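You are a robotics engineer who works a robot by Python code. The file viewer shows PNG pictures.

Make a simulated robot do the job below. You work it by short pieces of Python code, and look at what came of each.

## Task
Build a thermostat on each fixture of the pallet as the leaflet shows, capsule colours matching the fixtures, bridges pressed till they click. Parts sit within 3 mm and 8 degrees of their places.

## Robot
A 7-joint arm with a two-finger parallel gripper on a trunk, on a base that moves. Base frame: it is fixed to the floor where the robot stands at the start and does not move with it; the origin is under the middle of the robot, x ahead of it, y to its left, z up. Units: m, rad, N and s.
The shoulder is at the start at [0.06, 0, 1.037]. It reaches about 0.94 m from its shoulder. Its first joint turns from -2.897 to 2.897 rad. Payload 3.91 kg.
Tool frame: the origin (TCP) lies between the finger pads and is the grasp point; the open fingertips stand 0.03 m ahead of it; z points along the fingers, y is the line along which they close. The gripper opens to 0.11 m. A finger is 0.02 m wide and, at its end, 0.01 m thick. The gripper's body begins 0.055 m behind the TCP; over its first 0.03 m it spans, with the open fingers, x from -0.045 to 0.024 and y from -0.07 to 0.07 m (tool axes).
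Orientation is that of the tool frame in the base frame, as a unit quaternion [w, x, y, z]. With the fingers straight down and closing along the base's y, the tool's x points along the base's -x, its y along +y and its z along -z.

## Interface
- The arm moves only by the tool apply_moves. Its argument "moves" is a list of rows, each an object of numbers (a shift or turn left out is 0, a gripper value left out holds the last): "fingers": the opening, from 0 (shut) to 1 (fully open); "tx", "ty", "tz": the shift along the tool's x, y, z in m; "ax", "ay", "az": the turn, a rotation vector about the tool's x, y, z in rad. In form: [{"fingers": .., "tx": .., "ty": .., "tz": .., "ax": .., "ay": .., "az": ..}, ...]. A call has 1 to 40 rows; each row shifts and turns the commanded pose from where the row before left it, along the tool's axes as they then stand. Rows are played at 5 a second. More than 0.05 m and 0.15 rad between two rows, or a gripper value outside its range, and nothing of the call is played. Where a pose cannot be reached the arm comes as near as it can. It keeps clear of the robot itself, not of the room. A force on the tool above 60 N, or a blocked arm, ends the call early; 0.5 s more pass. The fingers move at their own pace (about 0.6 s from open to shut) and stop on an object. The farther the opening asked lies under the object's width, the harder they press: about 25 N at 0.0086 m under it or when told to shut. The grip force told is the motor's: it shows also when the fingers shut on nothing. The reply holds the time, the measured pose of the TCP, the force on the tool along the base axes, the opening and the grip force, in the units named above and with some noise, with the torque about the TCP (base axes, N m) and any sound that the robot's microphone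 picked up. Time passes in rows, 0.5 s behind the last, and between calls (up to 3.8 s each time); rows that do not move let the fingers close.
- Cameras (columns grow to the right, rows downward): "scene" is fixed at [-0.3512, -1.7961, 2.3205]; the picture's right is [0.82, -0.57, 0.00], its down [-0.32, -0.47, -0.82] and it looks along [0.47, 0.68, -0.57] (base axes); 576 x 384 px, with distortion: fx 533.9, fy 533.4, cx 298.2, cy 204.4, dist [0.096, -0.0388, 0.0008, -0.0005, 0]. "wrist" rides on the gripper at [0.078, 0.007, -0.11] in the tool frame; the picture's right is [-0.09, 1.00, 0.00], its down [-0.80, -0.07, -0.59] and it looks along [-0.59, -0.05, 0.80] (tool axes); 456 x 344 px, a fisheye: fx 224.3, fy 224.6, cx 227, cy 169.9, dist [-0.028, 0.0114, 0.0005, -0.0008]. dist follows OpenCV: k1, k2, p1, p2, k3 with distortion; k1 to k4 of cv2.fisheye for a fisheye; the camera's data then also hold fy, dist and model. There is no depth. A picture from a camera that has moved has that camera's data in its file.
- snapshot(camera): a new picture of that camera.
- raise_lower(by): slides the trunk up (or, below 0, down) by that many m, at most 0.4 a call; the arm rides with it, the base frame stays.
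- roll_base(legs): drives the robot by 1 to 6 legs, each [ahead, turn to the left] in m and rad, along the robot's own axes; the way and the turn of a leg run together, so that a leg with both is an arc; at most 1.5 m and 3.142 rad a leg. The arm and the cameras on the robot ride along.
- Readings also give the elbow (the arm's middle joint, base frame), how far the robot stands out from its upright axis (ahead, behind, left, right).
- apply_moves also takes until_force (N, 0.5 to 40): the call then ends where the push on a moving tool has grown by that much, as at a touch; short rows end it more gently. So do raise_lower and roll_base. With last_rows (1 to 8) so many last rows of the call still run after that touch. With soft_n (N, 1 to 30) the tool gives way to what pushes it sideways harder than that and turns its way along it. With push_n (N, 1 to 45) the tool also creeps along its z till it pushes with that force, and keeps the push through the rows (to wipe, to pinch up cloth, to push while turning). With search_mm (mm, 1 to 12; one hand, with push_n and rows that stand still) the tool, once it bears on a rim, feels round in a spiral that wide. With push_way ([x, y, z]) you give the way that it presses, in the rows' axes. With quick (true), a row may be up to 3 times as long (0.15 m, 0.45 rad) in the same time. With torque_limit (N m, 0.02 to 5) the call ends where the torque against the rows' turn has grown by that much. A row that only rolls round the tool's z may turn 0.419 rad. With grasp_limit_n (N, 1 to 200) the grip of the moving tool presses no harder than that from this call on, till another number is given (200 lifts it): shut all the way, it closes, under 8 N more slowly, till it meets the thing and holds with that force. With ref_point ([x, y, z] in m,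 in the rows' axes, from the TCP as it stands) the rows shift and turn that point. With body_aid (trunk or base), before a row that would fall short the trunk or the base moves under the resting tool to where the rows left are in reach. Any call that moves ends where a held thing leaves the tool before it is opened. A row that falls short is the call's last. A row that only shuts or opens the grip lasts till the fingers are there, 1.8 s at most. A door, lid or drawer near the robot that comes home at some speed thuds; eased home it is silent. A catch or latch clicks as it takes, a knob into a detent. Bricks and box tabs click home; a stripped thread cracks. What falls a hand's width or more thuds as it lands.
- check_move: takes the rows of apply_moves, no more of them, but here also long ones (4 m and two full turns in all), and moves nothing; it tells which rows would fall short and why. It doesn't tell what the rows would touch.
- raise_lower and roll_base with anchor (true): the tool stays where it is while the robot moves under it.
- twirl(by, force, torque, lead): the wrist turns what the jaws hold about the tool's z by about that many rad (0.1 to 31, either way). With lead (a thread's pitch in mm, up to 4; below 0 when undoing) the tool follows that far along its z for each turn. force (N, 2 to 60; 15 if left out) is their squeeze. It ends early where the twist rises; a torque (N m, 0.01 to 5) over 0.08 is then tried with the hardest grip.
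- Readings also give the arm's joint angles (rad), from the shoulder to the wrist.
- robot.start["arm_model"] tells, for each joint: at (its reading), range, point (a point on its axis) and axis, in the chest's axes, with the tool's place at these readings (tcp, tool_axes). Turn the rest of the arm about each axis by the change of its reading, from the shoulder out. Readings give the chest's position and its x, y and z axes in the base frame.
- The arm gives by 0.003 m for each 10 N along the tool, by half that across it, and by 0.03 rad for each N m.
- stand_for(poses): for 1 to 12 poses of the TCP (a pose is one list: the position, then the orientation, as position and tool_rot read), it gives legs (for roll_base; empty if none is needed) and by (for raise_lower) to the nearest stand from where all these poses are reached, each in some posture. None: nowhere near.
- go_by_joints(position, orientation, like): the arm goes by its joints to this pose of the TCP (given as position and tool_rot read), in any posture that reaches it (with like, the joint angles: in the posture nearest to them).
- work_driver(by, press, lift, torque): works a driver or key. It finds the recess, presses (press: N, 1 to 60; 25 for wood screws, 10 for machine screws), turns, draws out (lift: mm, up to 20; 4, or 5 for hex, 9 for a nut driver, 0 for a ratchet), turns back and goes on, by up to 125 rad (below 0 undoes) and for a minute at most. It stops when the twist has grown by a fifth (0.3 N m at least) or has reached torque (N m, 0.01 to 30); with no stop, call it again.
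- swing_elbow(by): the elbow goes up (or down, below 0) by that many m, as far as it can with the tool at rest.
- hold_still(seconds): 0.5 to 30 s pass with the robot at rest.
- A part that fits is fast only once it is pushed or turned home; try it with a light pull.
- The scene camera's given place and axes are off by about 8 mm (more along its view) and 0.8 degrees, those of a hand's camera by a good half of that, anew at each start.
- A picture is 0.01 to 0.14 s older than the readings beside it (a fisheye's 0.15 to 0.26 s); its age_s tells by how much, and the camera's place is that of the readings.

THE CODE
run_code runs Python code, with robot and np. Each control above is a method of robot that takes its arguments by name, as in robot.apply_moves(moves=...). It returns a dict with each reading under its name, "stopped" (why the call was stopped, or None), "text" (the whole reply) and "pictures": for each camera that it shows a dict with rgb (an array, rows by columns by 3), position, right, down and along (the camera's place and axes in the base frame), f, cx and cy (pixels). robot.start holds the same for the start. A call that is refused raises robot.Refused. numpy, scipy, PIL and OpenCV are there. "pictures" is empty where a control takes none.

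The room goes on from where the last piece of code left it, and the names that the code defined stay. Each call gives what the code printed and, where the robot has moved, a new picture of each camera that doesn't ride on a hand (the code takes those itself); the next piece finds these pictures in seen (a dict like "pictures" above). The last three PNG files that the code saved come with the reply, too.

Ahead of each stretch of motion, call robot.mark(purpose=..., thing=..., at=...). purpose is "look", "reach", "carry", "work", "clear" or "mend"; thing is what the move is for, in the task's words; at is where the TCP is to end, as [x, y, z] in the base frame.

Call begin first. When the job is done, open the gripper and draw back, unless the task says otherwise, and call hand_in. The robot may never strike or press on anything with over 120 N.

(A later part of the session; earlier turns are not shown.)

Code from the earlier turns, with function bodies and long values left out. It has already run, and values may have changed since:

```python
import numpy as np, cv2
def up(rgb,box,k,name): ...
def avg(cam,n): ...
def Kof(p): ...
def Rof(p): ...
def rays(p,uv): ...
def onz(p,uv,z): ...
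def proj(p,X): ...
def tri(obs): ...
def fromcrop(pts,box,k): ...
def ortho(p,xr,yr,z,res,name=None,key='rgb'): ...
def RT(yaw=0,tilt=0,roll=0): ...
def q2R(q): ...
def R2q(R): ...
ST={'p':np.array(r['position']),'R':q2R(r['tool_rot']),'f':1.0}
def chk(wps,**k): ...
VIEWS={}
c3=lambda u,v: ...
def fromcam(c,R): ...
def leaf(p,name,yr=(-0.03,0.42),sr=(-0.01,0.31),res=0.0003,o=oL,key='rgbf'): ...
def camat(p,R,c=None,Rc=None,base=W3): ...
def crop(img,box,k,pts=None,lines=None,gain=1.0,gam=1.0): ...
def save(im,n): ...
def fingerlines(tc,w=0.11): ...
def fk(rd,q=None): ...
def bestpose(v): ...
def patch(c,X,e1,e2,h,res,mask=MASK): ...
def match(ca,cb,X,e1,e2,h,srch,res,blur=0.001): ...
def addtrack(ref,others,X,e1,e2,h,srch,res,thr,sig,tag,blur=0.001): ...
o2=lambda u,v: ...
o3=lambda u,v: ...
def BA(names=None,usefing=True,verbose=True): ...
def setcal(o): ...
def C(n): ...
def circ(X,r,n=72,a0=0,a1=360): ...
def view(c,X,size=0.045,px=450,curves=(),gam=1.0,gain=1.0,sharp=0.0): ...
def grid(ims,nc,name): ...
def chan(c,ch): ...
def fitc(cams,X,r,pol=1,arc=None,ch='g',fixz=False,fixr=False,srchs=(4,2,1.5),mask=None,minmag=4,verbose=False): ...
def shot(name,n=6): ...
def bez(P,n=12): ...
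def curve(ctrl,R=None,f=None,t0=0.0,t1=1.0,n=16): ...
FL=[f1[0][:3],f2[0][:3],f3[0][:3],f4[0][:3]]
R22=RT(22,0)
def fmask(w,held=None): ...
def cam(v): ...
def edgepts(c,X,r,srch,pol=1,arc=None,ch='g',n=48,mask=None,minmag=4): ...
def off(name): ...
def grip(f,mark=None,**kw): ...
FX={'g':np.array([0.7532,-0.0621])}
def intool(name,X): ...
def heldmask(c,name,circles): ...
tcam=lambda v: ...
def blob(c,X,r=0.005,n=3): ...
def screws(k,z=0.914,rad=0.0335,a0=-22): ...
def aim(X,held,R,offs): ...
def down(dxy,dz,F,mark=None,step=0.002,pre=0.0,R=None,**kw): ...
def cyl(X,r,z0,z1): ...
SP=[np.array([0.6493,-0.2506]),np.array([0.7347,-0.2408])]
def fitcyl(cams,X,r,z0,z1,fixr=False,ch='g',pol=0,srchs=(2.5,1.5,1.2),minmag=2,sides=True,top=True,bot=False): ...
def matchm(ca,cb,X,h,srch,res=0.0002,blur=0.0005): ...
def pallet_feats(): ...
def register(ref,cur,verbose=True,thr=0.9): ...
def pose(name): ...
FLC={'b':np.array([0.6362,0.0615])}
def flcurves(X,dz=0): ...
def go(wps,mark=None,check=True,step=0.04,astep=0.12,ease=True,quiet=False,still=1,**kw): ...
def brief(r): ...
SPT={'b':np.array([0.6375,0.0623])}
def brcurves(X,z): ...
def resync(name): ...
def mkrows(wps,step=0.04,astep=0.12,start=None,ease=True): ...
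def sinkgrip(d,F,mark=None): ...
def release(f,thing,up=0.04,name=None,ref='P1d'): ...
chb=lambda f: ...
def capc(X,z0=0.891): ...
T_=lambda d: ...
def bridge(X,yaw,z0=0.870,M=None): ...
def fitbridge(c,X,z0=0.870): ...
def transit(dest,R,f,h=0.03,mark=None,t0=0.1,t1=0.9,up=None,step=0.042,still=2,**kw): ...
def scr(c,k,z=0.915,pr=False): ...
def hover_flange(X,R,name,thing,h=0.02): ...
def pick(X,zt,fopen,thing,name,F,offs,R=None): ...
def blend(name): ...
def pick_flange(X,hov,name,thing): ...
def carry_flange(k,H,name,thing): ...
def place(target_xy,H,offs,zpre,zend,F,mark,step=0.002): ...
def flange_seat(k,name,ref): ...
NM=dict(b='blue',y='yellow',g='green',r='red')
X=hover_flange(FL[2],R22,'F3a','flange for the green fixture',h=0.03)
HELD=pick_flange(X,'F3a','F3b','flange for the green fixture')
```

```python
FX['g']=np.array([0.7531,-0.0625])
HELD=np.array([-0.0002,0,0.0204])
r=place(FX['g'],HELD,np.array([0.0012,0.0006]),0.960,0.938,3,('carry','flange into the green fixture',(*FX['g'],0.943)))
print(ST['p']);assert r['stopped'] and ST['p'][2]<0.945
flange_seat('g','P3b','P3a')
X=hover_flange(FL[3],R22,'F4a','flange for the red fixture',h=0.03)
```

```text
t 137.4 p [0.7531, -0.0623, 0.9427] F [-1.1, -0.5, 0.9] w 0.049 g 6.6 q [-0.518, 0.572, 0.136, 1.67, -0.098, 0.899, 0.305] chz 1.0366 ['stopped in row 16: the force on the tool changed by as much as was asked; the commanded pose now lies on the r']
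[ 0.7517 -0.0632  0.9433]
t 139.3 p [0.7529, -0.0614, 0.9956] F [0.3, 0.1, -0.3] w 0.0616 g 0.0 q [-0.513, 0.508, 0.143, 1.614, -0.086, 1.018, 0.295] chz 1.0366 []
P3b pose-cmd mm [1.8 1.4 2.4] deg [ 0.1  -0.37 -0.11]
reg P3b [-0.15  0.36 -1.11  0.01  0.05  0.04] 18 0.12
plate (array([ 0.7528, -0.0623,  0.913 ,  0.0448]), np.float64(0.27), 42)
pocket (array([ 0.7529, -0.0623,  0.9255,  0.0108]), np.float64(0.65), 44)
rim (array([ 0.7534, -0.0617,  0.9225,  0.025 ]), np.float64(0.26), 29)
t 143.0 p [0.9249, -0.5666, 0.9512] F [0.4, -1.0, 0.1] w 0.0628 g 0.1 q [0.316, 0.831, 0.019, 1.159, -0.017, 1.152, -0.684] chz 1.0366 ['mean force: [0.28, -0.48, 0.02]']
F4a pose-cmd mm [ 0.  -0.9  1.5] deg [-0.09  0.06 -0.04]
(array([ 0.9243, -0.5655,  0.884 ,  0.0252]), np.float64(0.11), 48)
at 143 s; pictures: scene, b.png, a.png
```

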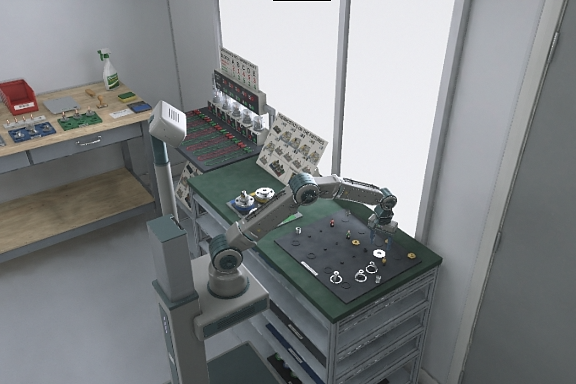

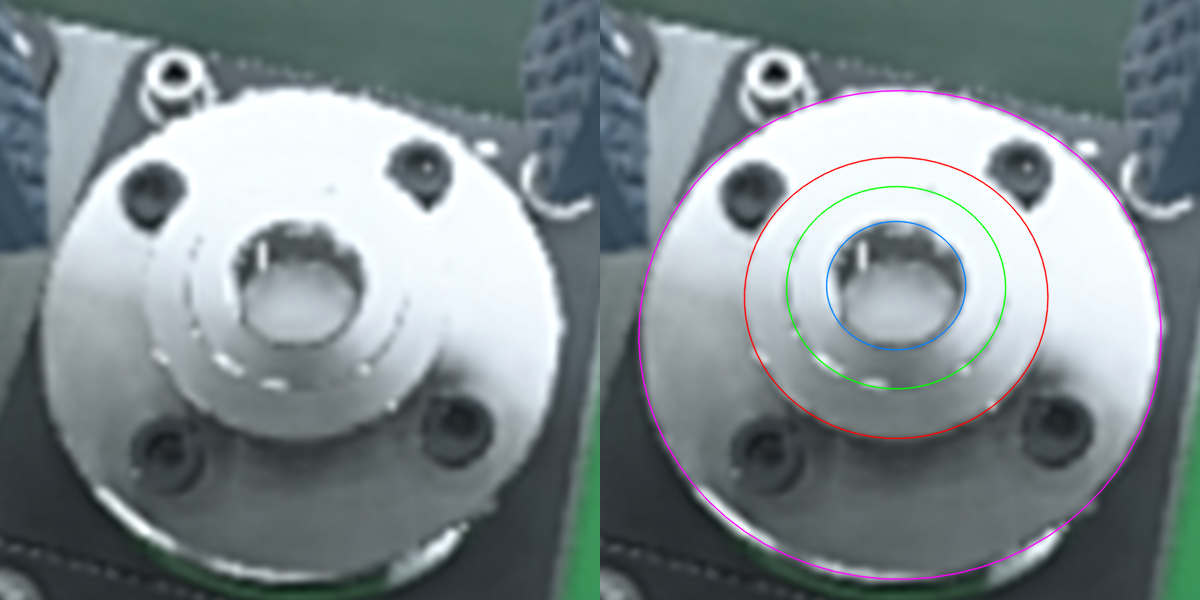

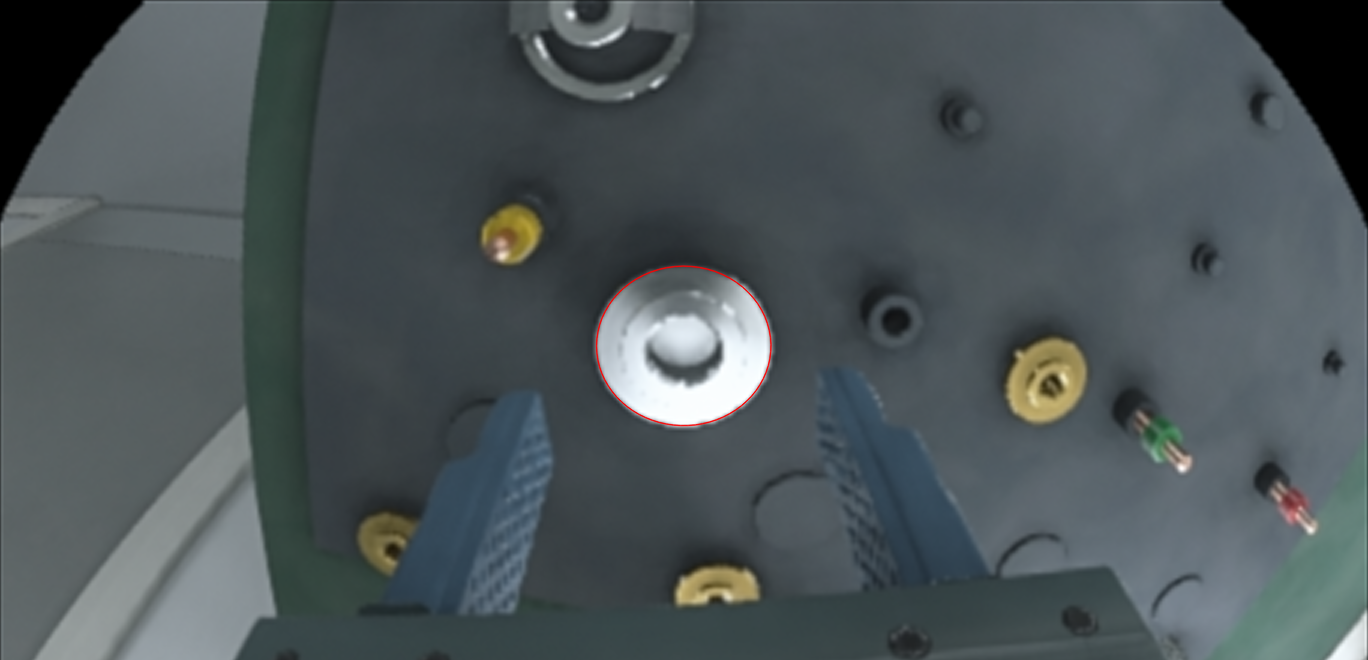

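```python
FLC['g']=np.array([0.7533,-0.0620])
HELD=pick_flange(X,'F4a','F4b','flange for the red fixture')
carry_flange('r',HELD,'P4a','flange to the red fixture')
```

```text
t 145.8 p [0.9247, -0.5643, 0.9017] F [-0.3, 0.1, 0.1] w 0.0488 g 6.8 q [0.316, 0.885, 0.021, 1.204, -0.016, 1.054, -0.684] chz 1.0366 ['mean force: [-0.05, -0.1, -0.17]']
F4b pose-cmd mm [0.7 0.4 0.8] deg [0.19 0.12 0.01]
(array([ 0.9252, -0.5641,  0.884 ,  0.0253]), np.float64(0.15), 30) [ 0.9245 -0.5647  0.9021] [-0.0009  0.0002  0.0181]
t 149.9 p [0.6514, -0.0611, 0.9849] F [0.7, 0.2, -0.8] w 0.0488 g 6.6 q [-0.546, 0.346, 0.243, 1.918, -0.106, 0.888, 0.452] chz 1.0366 ['mean force: [-0.16, 0.17, -0.47]']
P4a pose-cmd mm [ 2.4 -0.1  0.2] deg [ 0.06 -0.06  0.02]
plate (array([ 0.6391, -0.0658,  0.913 ,  0.0448]), np.float64(0.19), 29)
bore (array([ 0.6391, -0.0657,  0.921 ,  0.015 ]), np.float64(0.21), 20)
screws [[nan, nan], [nan, nan], [1.8, -1.1], [-2.0, 0.5]] held (array([-0.0009,  0.0001,  0.0181,  0.0253]), np.float64(0.15), 26)
at 150 s; pictures: scene, a.png, b.png
```

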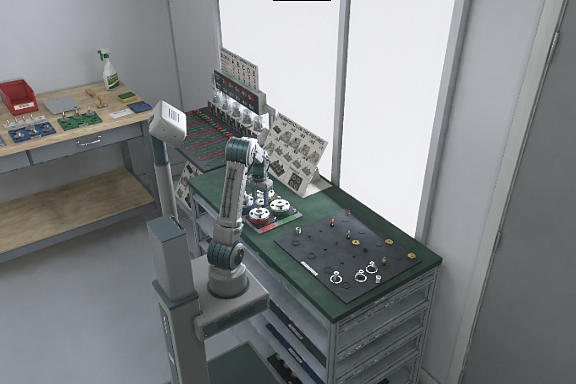

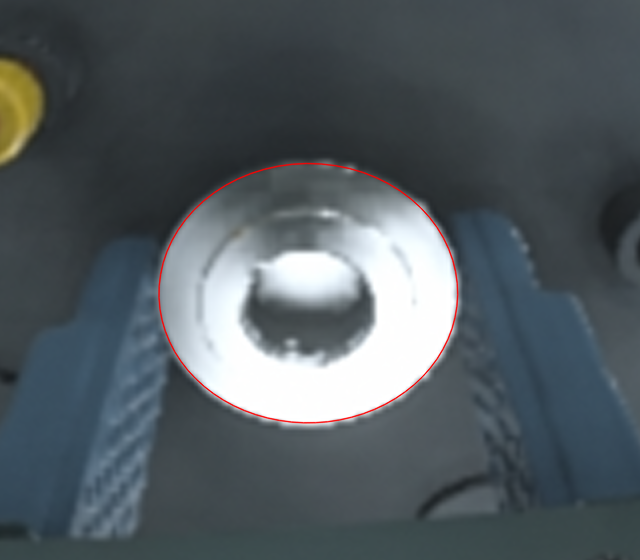

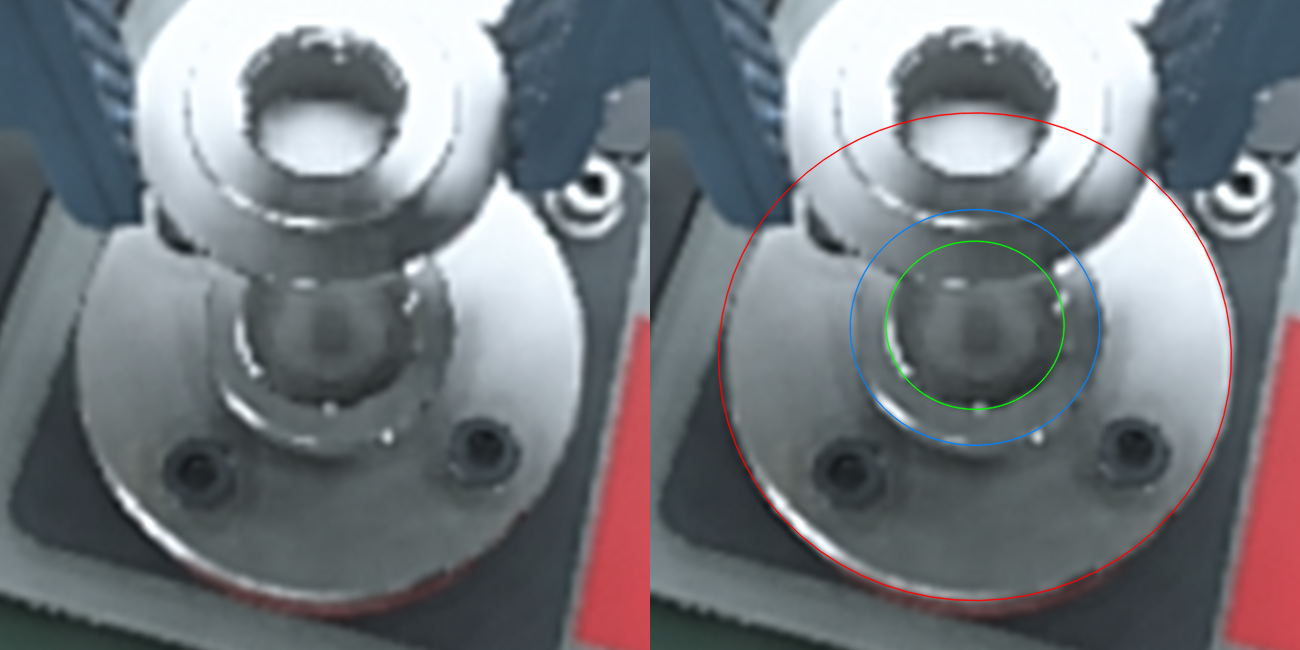

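```python
FX['r']=np.array([0.6391,-0.0657])
r=place(FX['r'],HELD,np.array([0.0016,0.0003]),0.958,0.937,3,('carry','flange into the red fixture',(*FX['r'],0.941)))
print(ST['p']);assert r['stopped'] and ST['p'][2]<0.9435
flange_seat('r','P4b','P4a')
S3=np.array([0.992,-0.262]);S4=np.array([0.808,-0.668])
grid([view(C(n),(*S3,0.883),0.03,400,sharp=0.7,curves=cyl(S3,0.0098,0.869,0.893)) for n in('W4','F4a','P3a')]+[view(C(n),(*S4,0.883),0.03,400,sharp=0.7,curves=cyl(S4,0.0098,0.869,0.893)) for n in('W3','F2a','F2b')],3,'a.png')
```

```text
t 154.0 p [0.6378, -0.0651, 0.9409] F [0.0, -0.3, 1.2] w 0.0488 g 6.7 q [-0.565, 0.387, 0.234, 2.007, -0.129, 0.757, 0.487] chz 1.0366 ['stopped in row 18: the force on the tool changed by as much as was asked; the commanded pose now lies on the r']
[ 0.6367 -0.0665  0.9412]
t 155.7 p [0.637, -0.0659, 0.9928] F [0.0, -0.9, 0.4] w 0.0615 g 0.0 q [-0.55, 0.305, 0.25, 1.955, -0.098, 0.888, 0.459] chz 1.0366 []
P4b pose-cmd mm [0.7 1.3 1.1] deg [ 0.11 -0.19  0.05]
reg P4b [ 0.07 -0.97 -2.76 -0.    0.   -0.04] 9 0.13
plate (array([ 0.639 , -0.0661,  0.913 ,  0.0448]), np.float64(0.34), 41)
pocket (array([ 0.6386, -0.066 ,  0.9255,  0.0108]), np.float64(0.59), 40)
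rim (array([ 0.6383, -0.0658,  0.9225,  0.025 ]), np.float64(0.33), 33)
at 156 s; pictures: scene, b.png, a.png
```

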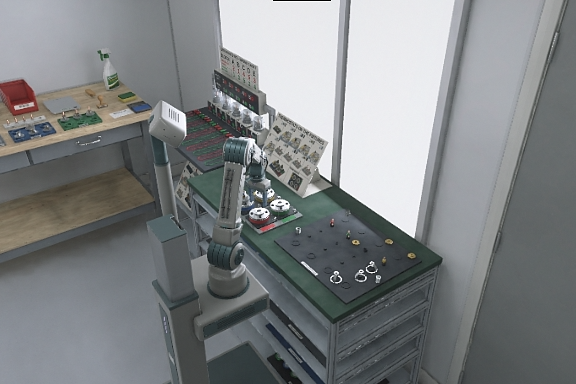

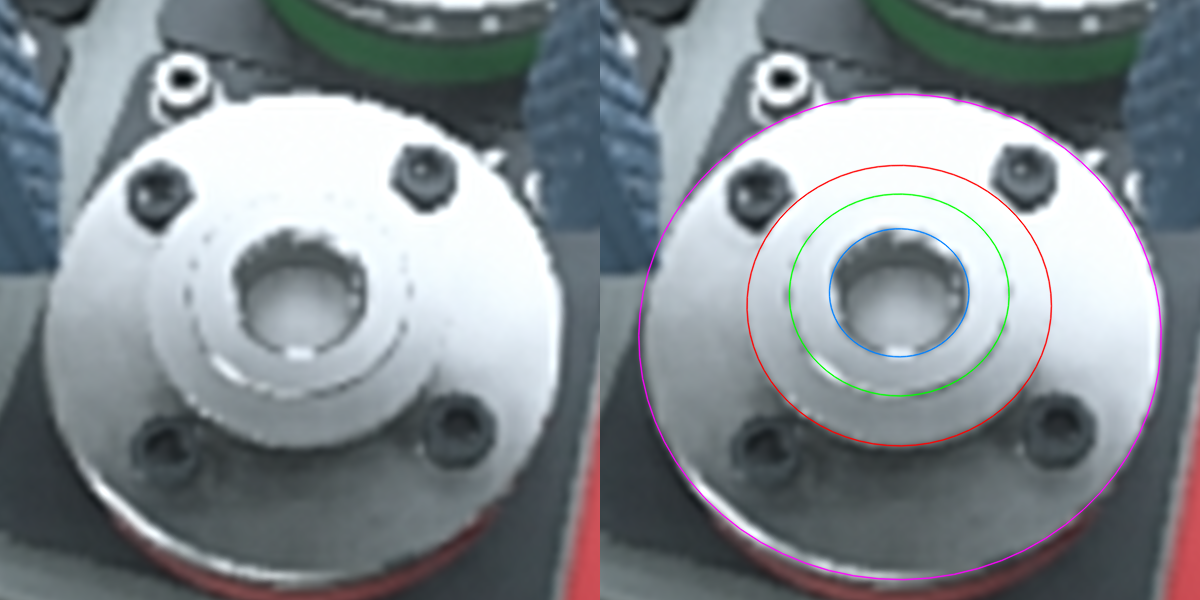

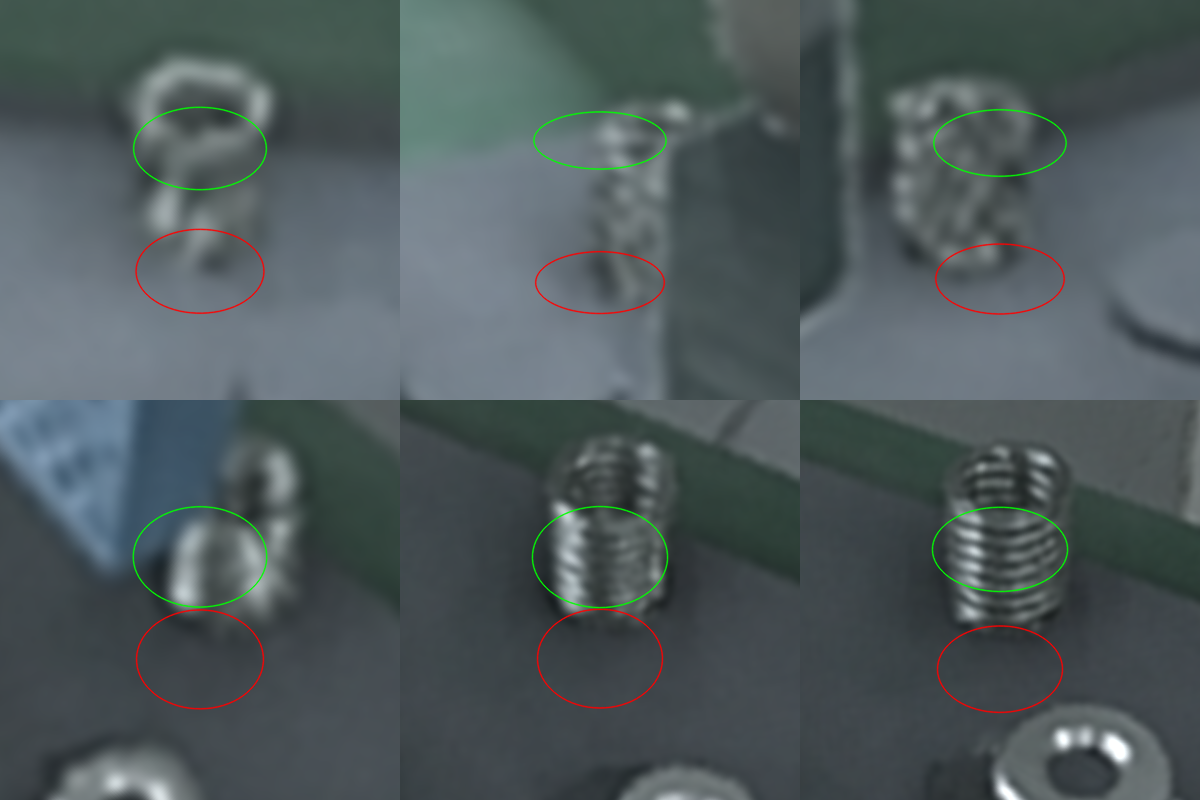

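```python
bk=view.back[-6:]
S3=np.mean([onz(C('W4'),bk[0](203,103),0.893)[0],onz(C('P3a'),bk[2](162,112),0.893)[0]],0)[:2]
S4=np.mean([onz(C('F2a'),bk[4](212,85),0.893)[0],onz(C('F2b'),bk[5](208,85),0.893)[0]],0)[:2];print(S3,S4)
REF=dict(y='P2b',g='P3b',r='P4b')
FLC['r']=np.array([0.6384,-0.0659])
for k,dz in dict(y=0.0006,g=0.0005,r=0.0013).items():
    c=C(REF[k]);uv=proj(c,(*FLC[k],0.924));uv2=proj(c,(*FX[k],0.913))
    p,R=pose(REF[k]);VIEWS[REF[k]]['pose2']=(p+[0,0,dz],R);c=C(REF[k]);FLC[k]=onz(c,uv,0.924)[0,:2];FX[k]=onz(c,uv2,0.913)[0,:2]
print(FLC,FX)
def pallet_feats():
    F=[]
    for k in FX: F+=[(X,0.007) for X in screws(k,0.9165,0.033)]
    ctr=np.mean(list(FX.values()),0)
    u=(FX['y']+FX['g']-FX['b']-FX['r']);u/=np.linalg.norm(u);v=np.array([-u[1],u[0]])
    for k,s in(('b',1),('y',1),('r',-1),('g',-1)):
        for a in(-0.034,0.036):
            for b in (0.0605,0.082): F.append((np.r_[FX[k]+a*u+s*b*v,0.8705],0.007))
    for a in(-0.107,0.126):
        for s in(-1,1): F.append((np.r_[ctr+a*u+s*0.149*v,0.8705],0.008))
    return F
def hover_spring(X,R,name,thing,h=0.03):
    transit((*(np.array(X[:2])-[0.0012,0.0004]),0.945),R,0.31,h=h,mark=('reach',thing,(*X[:2],0.9135)))
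    c=shot(name);o=fitc([c],(*X[:2],0.893),0.0098,fixz=True,srchs=(4,2,1.5));o2_=fitc([c],o[0][:3],0.0076,fixz=True,pol=-1,srchs=(2,1.5));print(o,o2_)
    save(np.hstack([crop(c['rgbf'],(78,20,378,220),3),view(c,(*o[0][:2],0.885),0.025,600,sharp=0.7,curves=cyl(o[0],0.0098,0.869,0.893))]),'a.png');return o[0][:2],o[1]
def pick_spring(X,hov,name,thing):
    c=pick(X,0.9138,0.28,thing,name,6,blend(hov))
    assert 0.017<ST['r']['gripper_width']<0.021
    o=fitc([c],(*X,0.893),0.0098,fixz=True,srchs=(2,1.5),mask=fmask(0.03));H=intool(name,o[0][:3]);print(o,pose(name)[0],H)
    save(view(c,(*o[0][:2],0.885),0.025,500,sharp=0.7,curves=cyl(o[0],0.0098,0.869,0.893)),'c.png');return H
def carry_spring(k,H,name,thing,h=0.045):
    tg=aim((*FLC[k],0.9265+0.006+0.024),H,R22,np.array([0.001,0.0004,0.0005]))
    transit(tg,R22,0,h=h,up=0.055,mark=('carry',thing,(*FLC[k],0.956)),still=3)
    shot(name);heldmask(None,name,[(H,0.011),(H+[0,0,0.024],0.011)]);c=register(REF[k],name)
    p,R=pose(name);bot=p+R@(H+[0,0,0.024]);print('bottom',bot,'err mm',(FLC[k]-bot[:2])*1000,'off',(p-ST['p'])*1000)
    grid([view(c,(*FLC[k],0.93),0.035,600,sharp=0.7,curves=cs) for cs in([],flcurves(FLC[k],0.0005)+cyl(bot,0.0098,bot[2],bot[2]+0.024))],2,'b.png')
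    return FLC[k]-bot[:2],p-ST['p']
X,q=hover_spring(SP[1],R22,'S2a','spring for the yellow fixture',h=0.02)
assert q<0.3 and np.linalg.norm(X-SP[1])<0.003
HELD=pick_spring(X,'S2a','S2b','spring for the yellow fixture')
err,of=carry_spring('y',HELD,'S2c','spring to the yellow fixture')
```

```text
[ 1.0027 -0.2617] [ 0.8146 -0.6813]
{'b': array([0.6362, 0.0615]), 'y': array([0.7499, 0.0643]), 'g': array([ 0.7535, -0.0619]), 'r': array([ 0.6389, -0.0657])} {'g': array([ 0.7533, -0.0624]), 'y': array([0.7502, 0.0647]), 'b': array([0.6357, 0.0624]), 'r': array([ 0.6396, -0.0655])}
t 158.0 p [0.7352, -0.2415, 0.9455] F [-0.1, -0.3, -0.6] w 0.0348 g 0.0 q [-0.201, 0.367, 0.122, 2.018, -0.068, 0.757, -0.026] chz 1.0366 ['mean force: [-0.23, -0.18, 0.06]']
S2a pose-cmd mm [ 1.3 -0.1  0.5] deg [-0.15 -0.25  0.1 ]
(array([ 0.7347, -0.2415,  0.893 ,  0.0099]), np.float64(0.12), 43) (array([ 0.7347, -0.2415,  0.893 ,  0.0076]), np.float64(0.1), 48)
t 160.6 p [0.7342, -0.2403, 0.9132] F [0.8, 0.3, 1.4] w 0.0192 g 5.1 q [-0.209, 0.424, 0.115, 2.04, -0.082, 0.679, -0.014] chz 1.0366 ['mean force: [-0.21, 0.0, 0.14]']
S2b pose-cmd mm [1.3 1.  0.5] deg [-0.21 -0.27  0.1 ]
(array([ 0.734 , -0.2409,  0.893 ,  0.01  ]), np.float64(0.29), 41) [ 0.7347 -0.2406  0.9139] [0.0008 0.0001 0.0209]
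t 163.7 p [0.7509, 0.0653, 0.9771] F [-0.1, -0.1, -0.7] w 0.0192 g 4.7 q [-0.679, 0.742, 0.192, 1.265, -0.147, 1.148, 0.49] chz 1.0366 ['mean force: [0.33, -0.06, -0.08]']
S2c pose-cmd mm [1.6 1.6 0.2] deg [-0.19 -0.21  0.12]
reg S2c [ 0.14 -0.33  0.7  -0.03  0.   -0.03] 13 0.08
bottom [0.7509 0.065  0.9329] err mm [-0.9437 -0.6991] off [1.78   1.2701 0.8957]
at 164 s; pictures: scene, a.png, c.png, b.png
```

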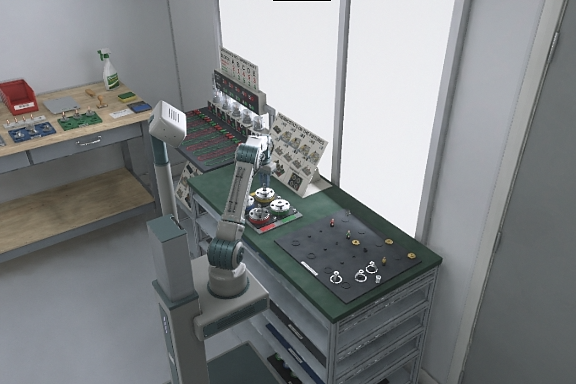

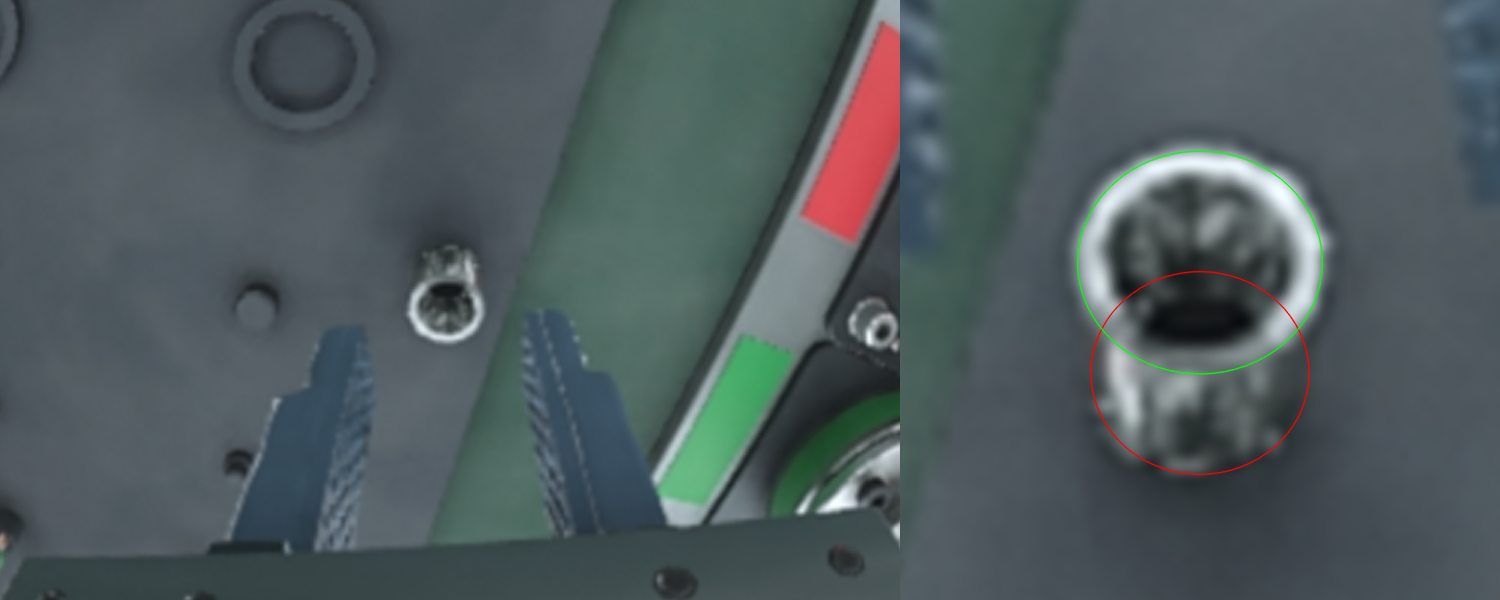

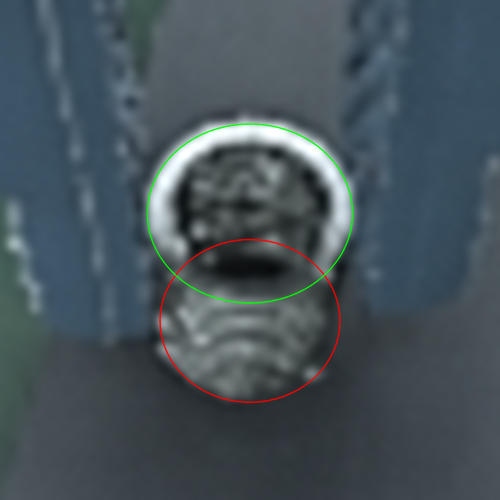

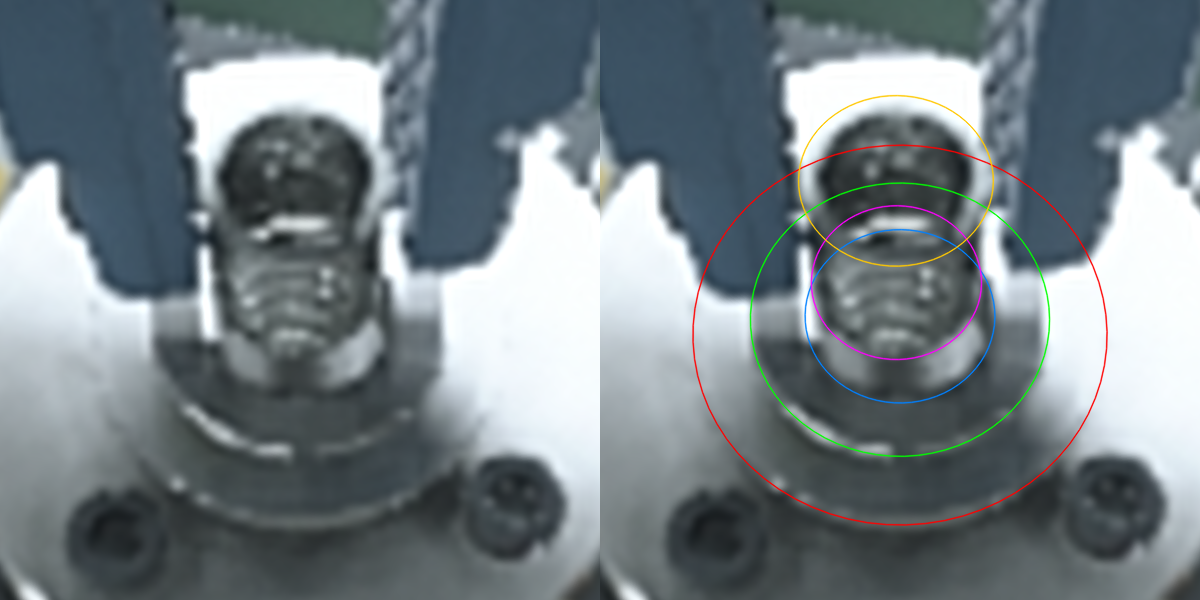

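```python
STEADY=np.array([0.0011,0.0007])
def corr(err,of): return err+0.5*(of[:2]-STEADY)
def seat_spring(k,err,of,name):
    r=down(corr(err,of),ST['p'][2]-0.951,2.5,('carry','spring into the %s flange'%NM[k],(*FLC[k],0.956)),pre=0.002,step=0.0025)
    print(ST['p']);assert r['stopped'] and ST['p'][2]<0.959
    c=release(0.29,'spring on the %s fixture'%NM[k],0.04,name,ref=REF[k])
    o=fitc([c],(*FLC[k],0.9358),0.0076,pol=-1,fixz=True,srchs=(2,1.5));print('spring top',o,((o[0][:2]-FX[k])*1000).round(1));SPT[k]=o[0][:2].copy()
    grid([view(c,(*FLC[k],0.93),0.035,500,sharp=0.7,curves=cs) for cs in([],flcurves(o[0][:2],0.0005)[:2]+[circ(o[0][:3],o[0][3]),circ(o[0][:3],0.0098)])],2,'b.png')
seat_spring('y',err,of,'S2d')
X,q=hover_spring(S3,R22,'S3a','spring for the green fixture',h=0.03)
```

```text
t 166.5 p [0.7505, 0.0643, 0.9562] F [0.0, 0.4, 0.3] w 0.0192 g 4.5 q [-0.679, 0.759, 0.188, 1.295, -0.15, 1.101, 0.494] chz 1.0366 ['stopped in row 11: the force on the tool changed by as much as was asked; the commanded pose now lies on the r']
[0.7491 0.0636 0.956 ]
t 168.2 p [0.7503, 0.0651, 0.9972] F [-0.4, -1.2, 0.5] w 0.0321 g 0.1 q [-0.679, 0.717, 0.194, 1.25, -0.141, 1.187, 0.487] chz 1.0366 []
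S2d pose-cmd mm [0.6 0.9 0.9] deg [-0.18 -0.22  0.15]
reg S2d [ 0.29 -1.03  1.27 -0.03  0.02 -0.07] 15 0.12
spring top (array([0.7507, 0.0637, 0.9358, 0.0077]), np.float64(0.12), 48) [ 0.4 -1. ]
t 171.6 p [1.0019, -0.2636, 0.946] F [0.1, -0.1, 0.1] w 0.0334 g 0.0 q [-0.11, 1.044, 0.138, 0.768, -0.124, 1.337, -0.183] chz 1.0366 ['mean force: [-0.08, 0.14, -0.22]']
S3a pose-cmd mm [ 0.2 -1.1  0.6] deg [-0.1  -0.    0.16]
(array([ 1.0017, -0.2618,  0.893 ,  0.0099]), np.float64(0.2), 48) (array([ 1.0021, -0.2617,  0.893 ,  0.0077]), np.float64(0.12), 47)
at 172 s; pictures: scene, b.png, a.png
```

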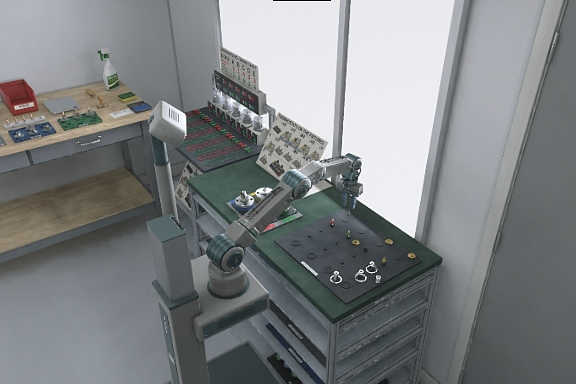

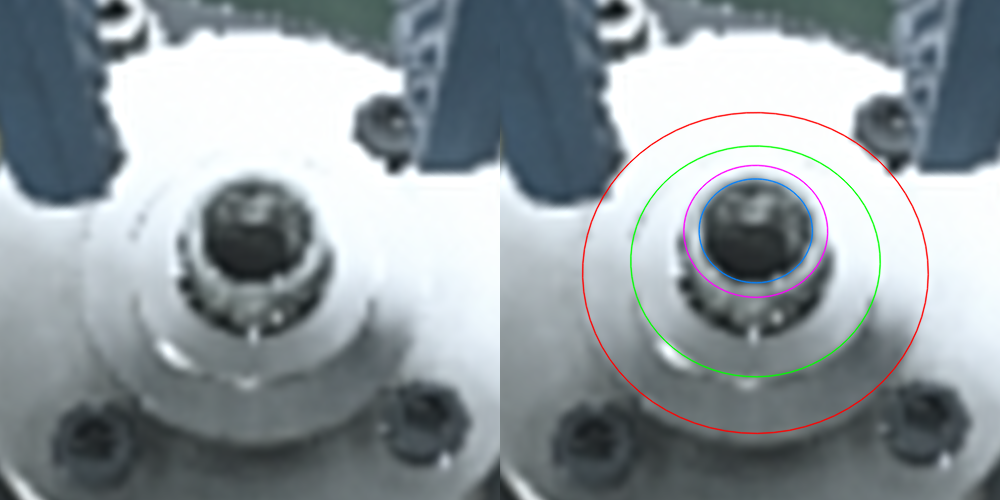

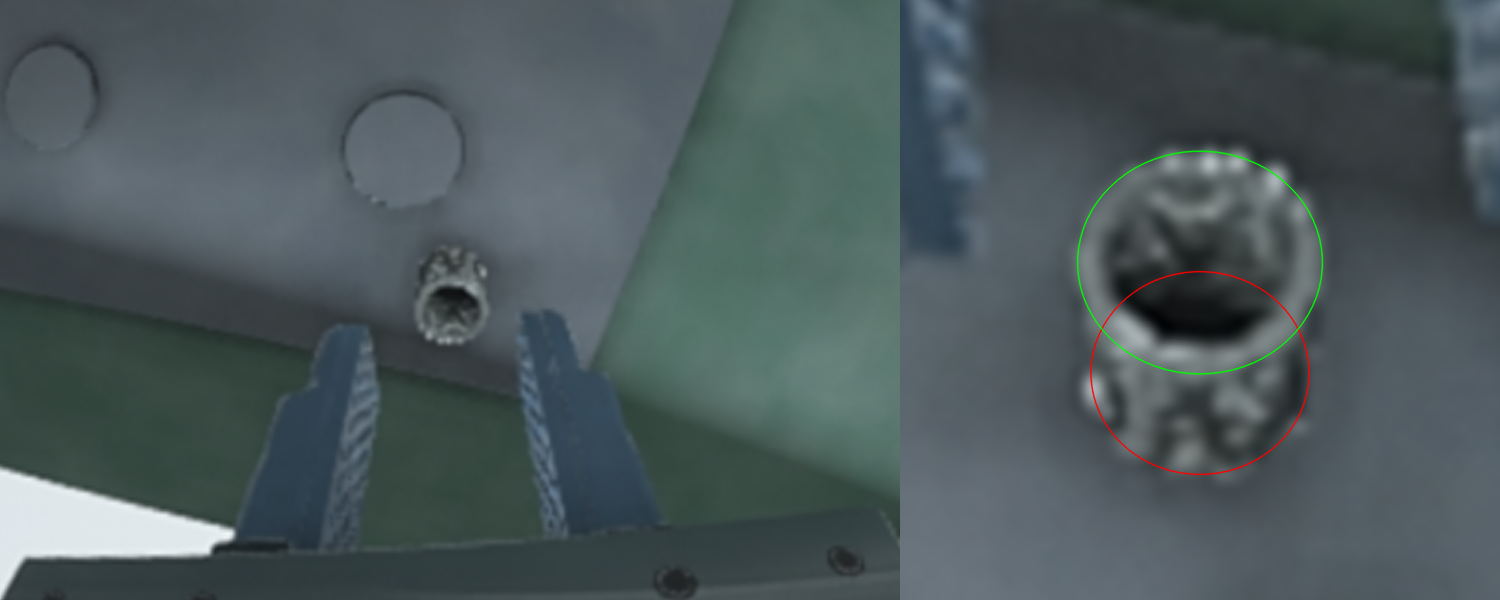

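```python
SPT['y']=SPT['y']-np.array([0.0003,0.0001])
HELD=pick_spring(X,'S3a','S3b','spring for the green fixture')
err,of=carry_spring('g',HELD,'S3c','spring to the green fixture',h=0.03)
```

```text
t 174.5 p [1.0018, -0.2603, 0.9148] F [0.9, -0.4, 0.6] w 0.0192 g 6.5 q [-0.113, 1.07, 0.134, 0.803, -0.126, 1.276, -0.178] chz 1.0366 ['mean force: [0.03, -0.02, 0.06]']
S3b pose-cmd mm [0.9 0.6 1.3] deg [-0.2   0.03  0.13]
(array([ 1.0021, -0.261 ,  0.893 ,  0.0102]), np.float64(0.33), 28) [ 1.0019 -0.2607  0.9144] [-0.0001 -0.0003  0.0214]
t 177.6 p [0.7521, -0.0601, 0.9773] F [0.1, 0.0, -0.4] w 0.0192 g 7.0 q [-0.489, 0.536, 0.183, 1.628, -0.113, 0.99, 0.318] chz 1.0366 ['mean force: [0.35, -0.38, -0.37]']
S3c pose-cmd mm [-0.   2.4 -0.2] deg [-0.16  0.04  0.14]
reg S3c [ 0.08 -0.22  0.92 -0.03  0.    0.02] 22 0.09
bottom [ 0.7525 -0.0604  0.9327] err mm [ 1.0049 -1.5864] off [0.0321 2.1348 0.6783]
at 178 s; pictures: scene, c.png, b.png
```

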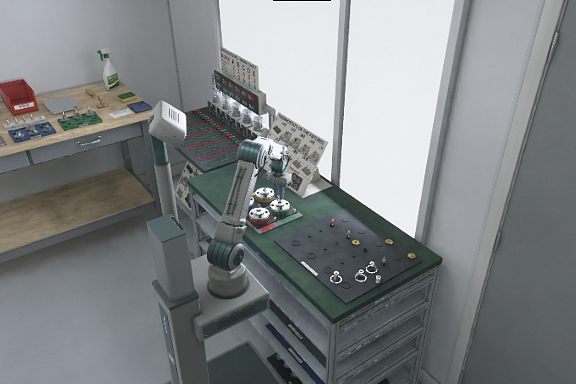

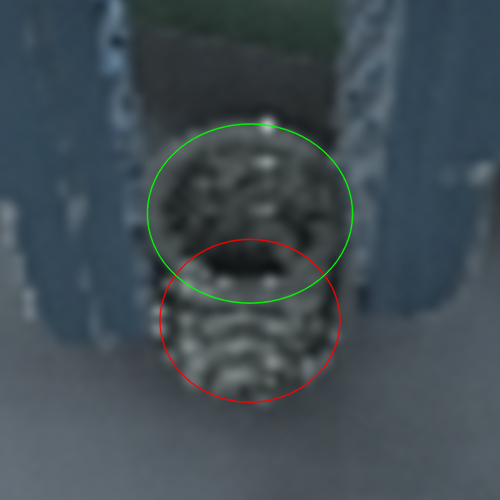

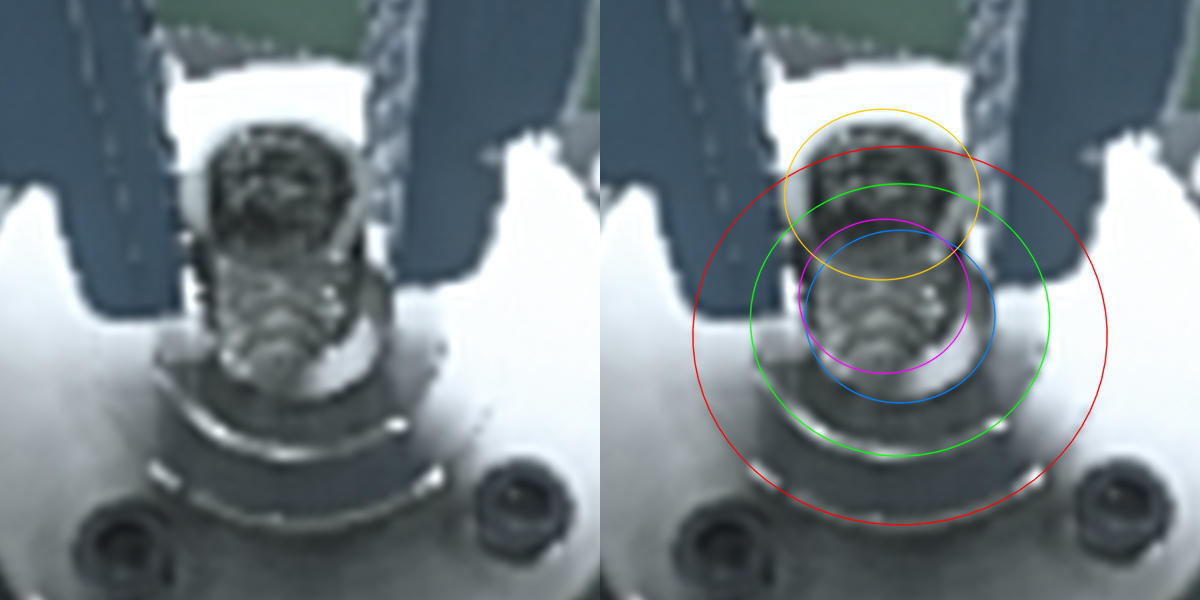

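```python
seat_spring('g',err+[0.0001,-0.0003],of,'S3d')
X,q=hover_spring(S4,R22,'S4a','spring for the red fixture',h=0.03)
```

```text
t 180.2 p [0.7539, -0.0636, 0.9569] F [0.4, -0.6, 1.0] w 0.0192 g 6.6 q [-0.487, 0.564, 0.178, 1.649, -0.12, 0.942, 0.318] chz 1.0366 ['stopped in row 11: the force on the tool changed by as much as was asked; the commanded pose now lies on the r']
[ 0.7528 -0.0633  0.9564]
t 181.8 p [0.7535, -0.0629, 0.9955] F [0.6, -0.3, -0.5] w 0.0323 g 0.1 q [-0.482, 0.513, 0.185, 1.607, -0.108, 1.033, 0.307] chz 1.0366 []
S3d pose-cmd mm [ 1.   0.6 -0.4] deg [-0.13  0.01  0.14]
reg S3d [ 0.35  0.37  0.27  0.04 -0.    0.  ] 25 0.07
spring top (array([ 0.7545, -0.062 ,  0.9358,  0.0077]), np.float64(0.19), 48) [1.2 0.4]
t 185.9 p [0.815, -0.6827, 0.947] F [0.2, -0.3, 0.6] w 0.0332 g 0.0 q [0.534, 0.7, -0.028, 1.426, 0.023, 1.019, -0.953] chz 1.0366 ['mean force: [0.0, 0.26, 0.16]']
S4a pose-cmd mm [ 2.  -0.7  0.8] deg [ 0.12  0.07 -0.22]
(array([ 0.8148, -0.6817,  0.893 ,  0.0099]), np.float64(0.17), 46) (array([ 0.8149, -0.6817,  0.893 ,  0.0076]), np.float64(0.1), 46)
at 186 s; pictures: scene, b.png, a.png
```

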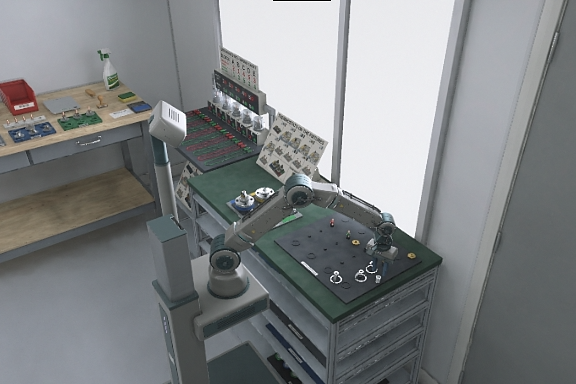

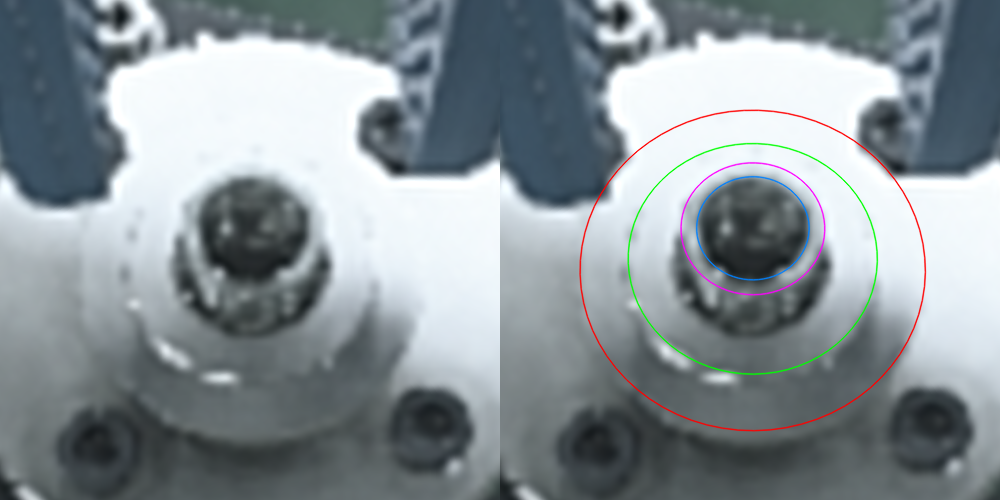

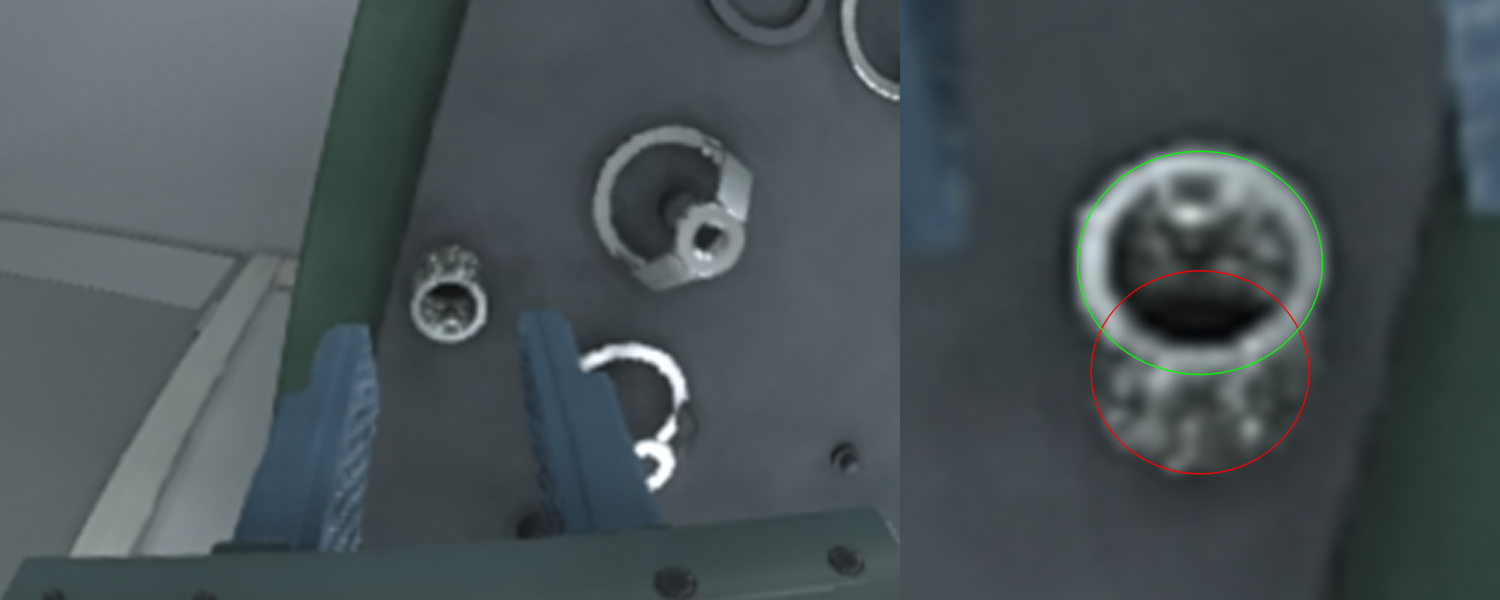

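```python
SPT['g']=SPT['g']-np.array([0.0003,0.0001])
HELD=pick_spring(X,'S4a','S4b','spring for the red fixture')
err,of=carry_spring('r',HELD,'S4c','spring to the red fixture',h=0.04)
```

```text
t 188.5 p [0.814, -0.6806, 0.9146] F [0.5, -0.7, 1.1] w 0.0189 g 6.6 q [0.534, 0.737, -0.026, 1.459, 0.023, 0.949, -0.951] chz 1.0366 ['mean force: [-0.04, 0.08, 0.42]']
S4b pose-cmd mm [0.8 0.8 0.9] deg [ 0.07  0.03 -0.24]
(array([ 0.8145, -0.6803,  0.893 ,  0.0098]), np.float64(0.16), 48) [ 0.8139 -0.6807  0.9139] [-0.0007  0.0001  0.0209]
t 193.2 p [0.6369, -0.0669, 0.9774] F [-0.5, -0.1, 0.0] w 0.0189 g 7.6 q [-0.489, 0.337, 0.323, 1.97, -0.138, 0.855, 0.499] chz 1.0366 ['mean force: [0.08, 0.26, -0.26]']
S4c pose-cmd mm [0.1 0.3 0.1] deg [ 0.04  0.01 -0.17]
reg S4c [ 0.34 -0.02  0.92 -0.02  0.02 -0.07] 14 0.12
bottom [ 0.6383 -0.0658  0.9331] err mm [0.6279 0.0948] off [0.4012 0.2913 1.0505]
at 193 s; pictures: scene, c.png, b.png
```

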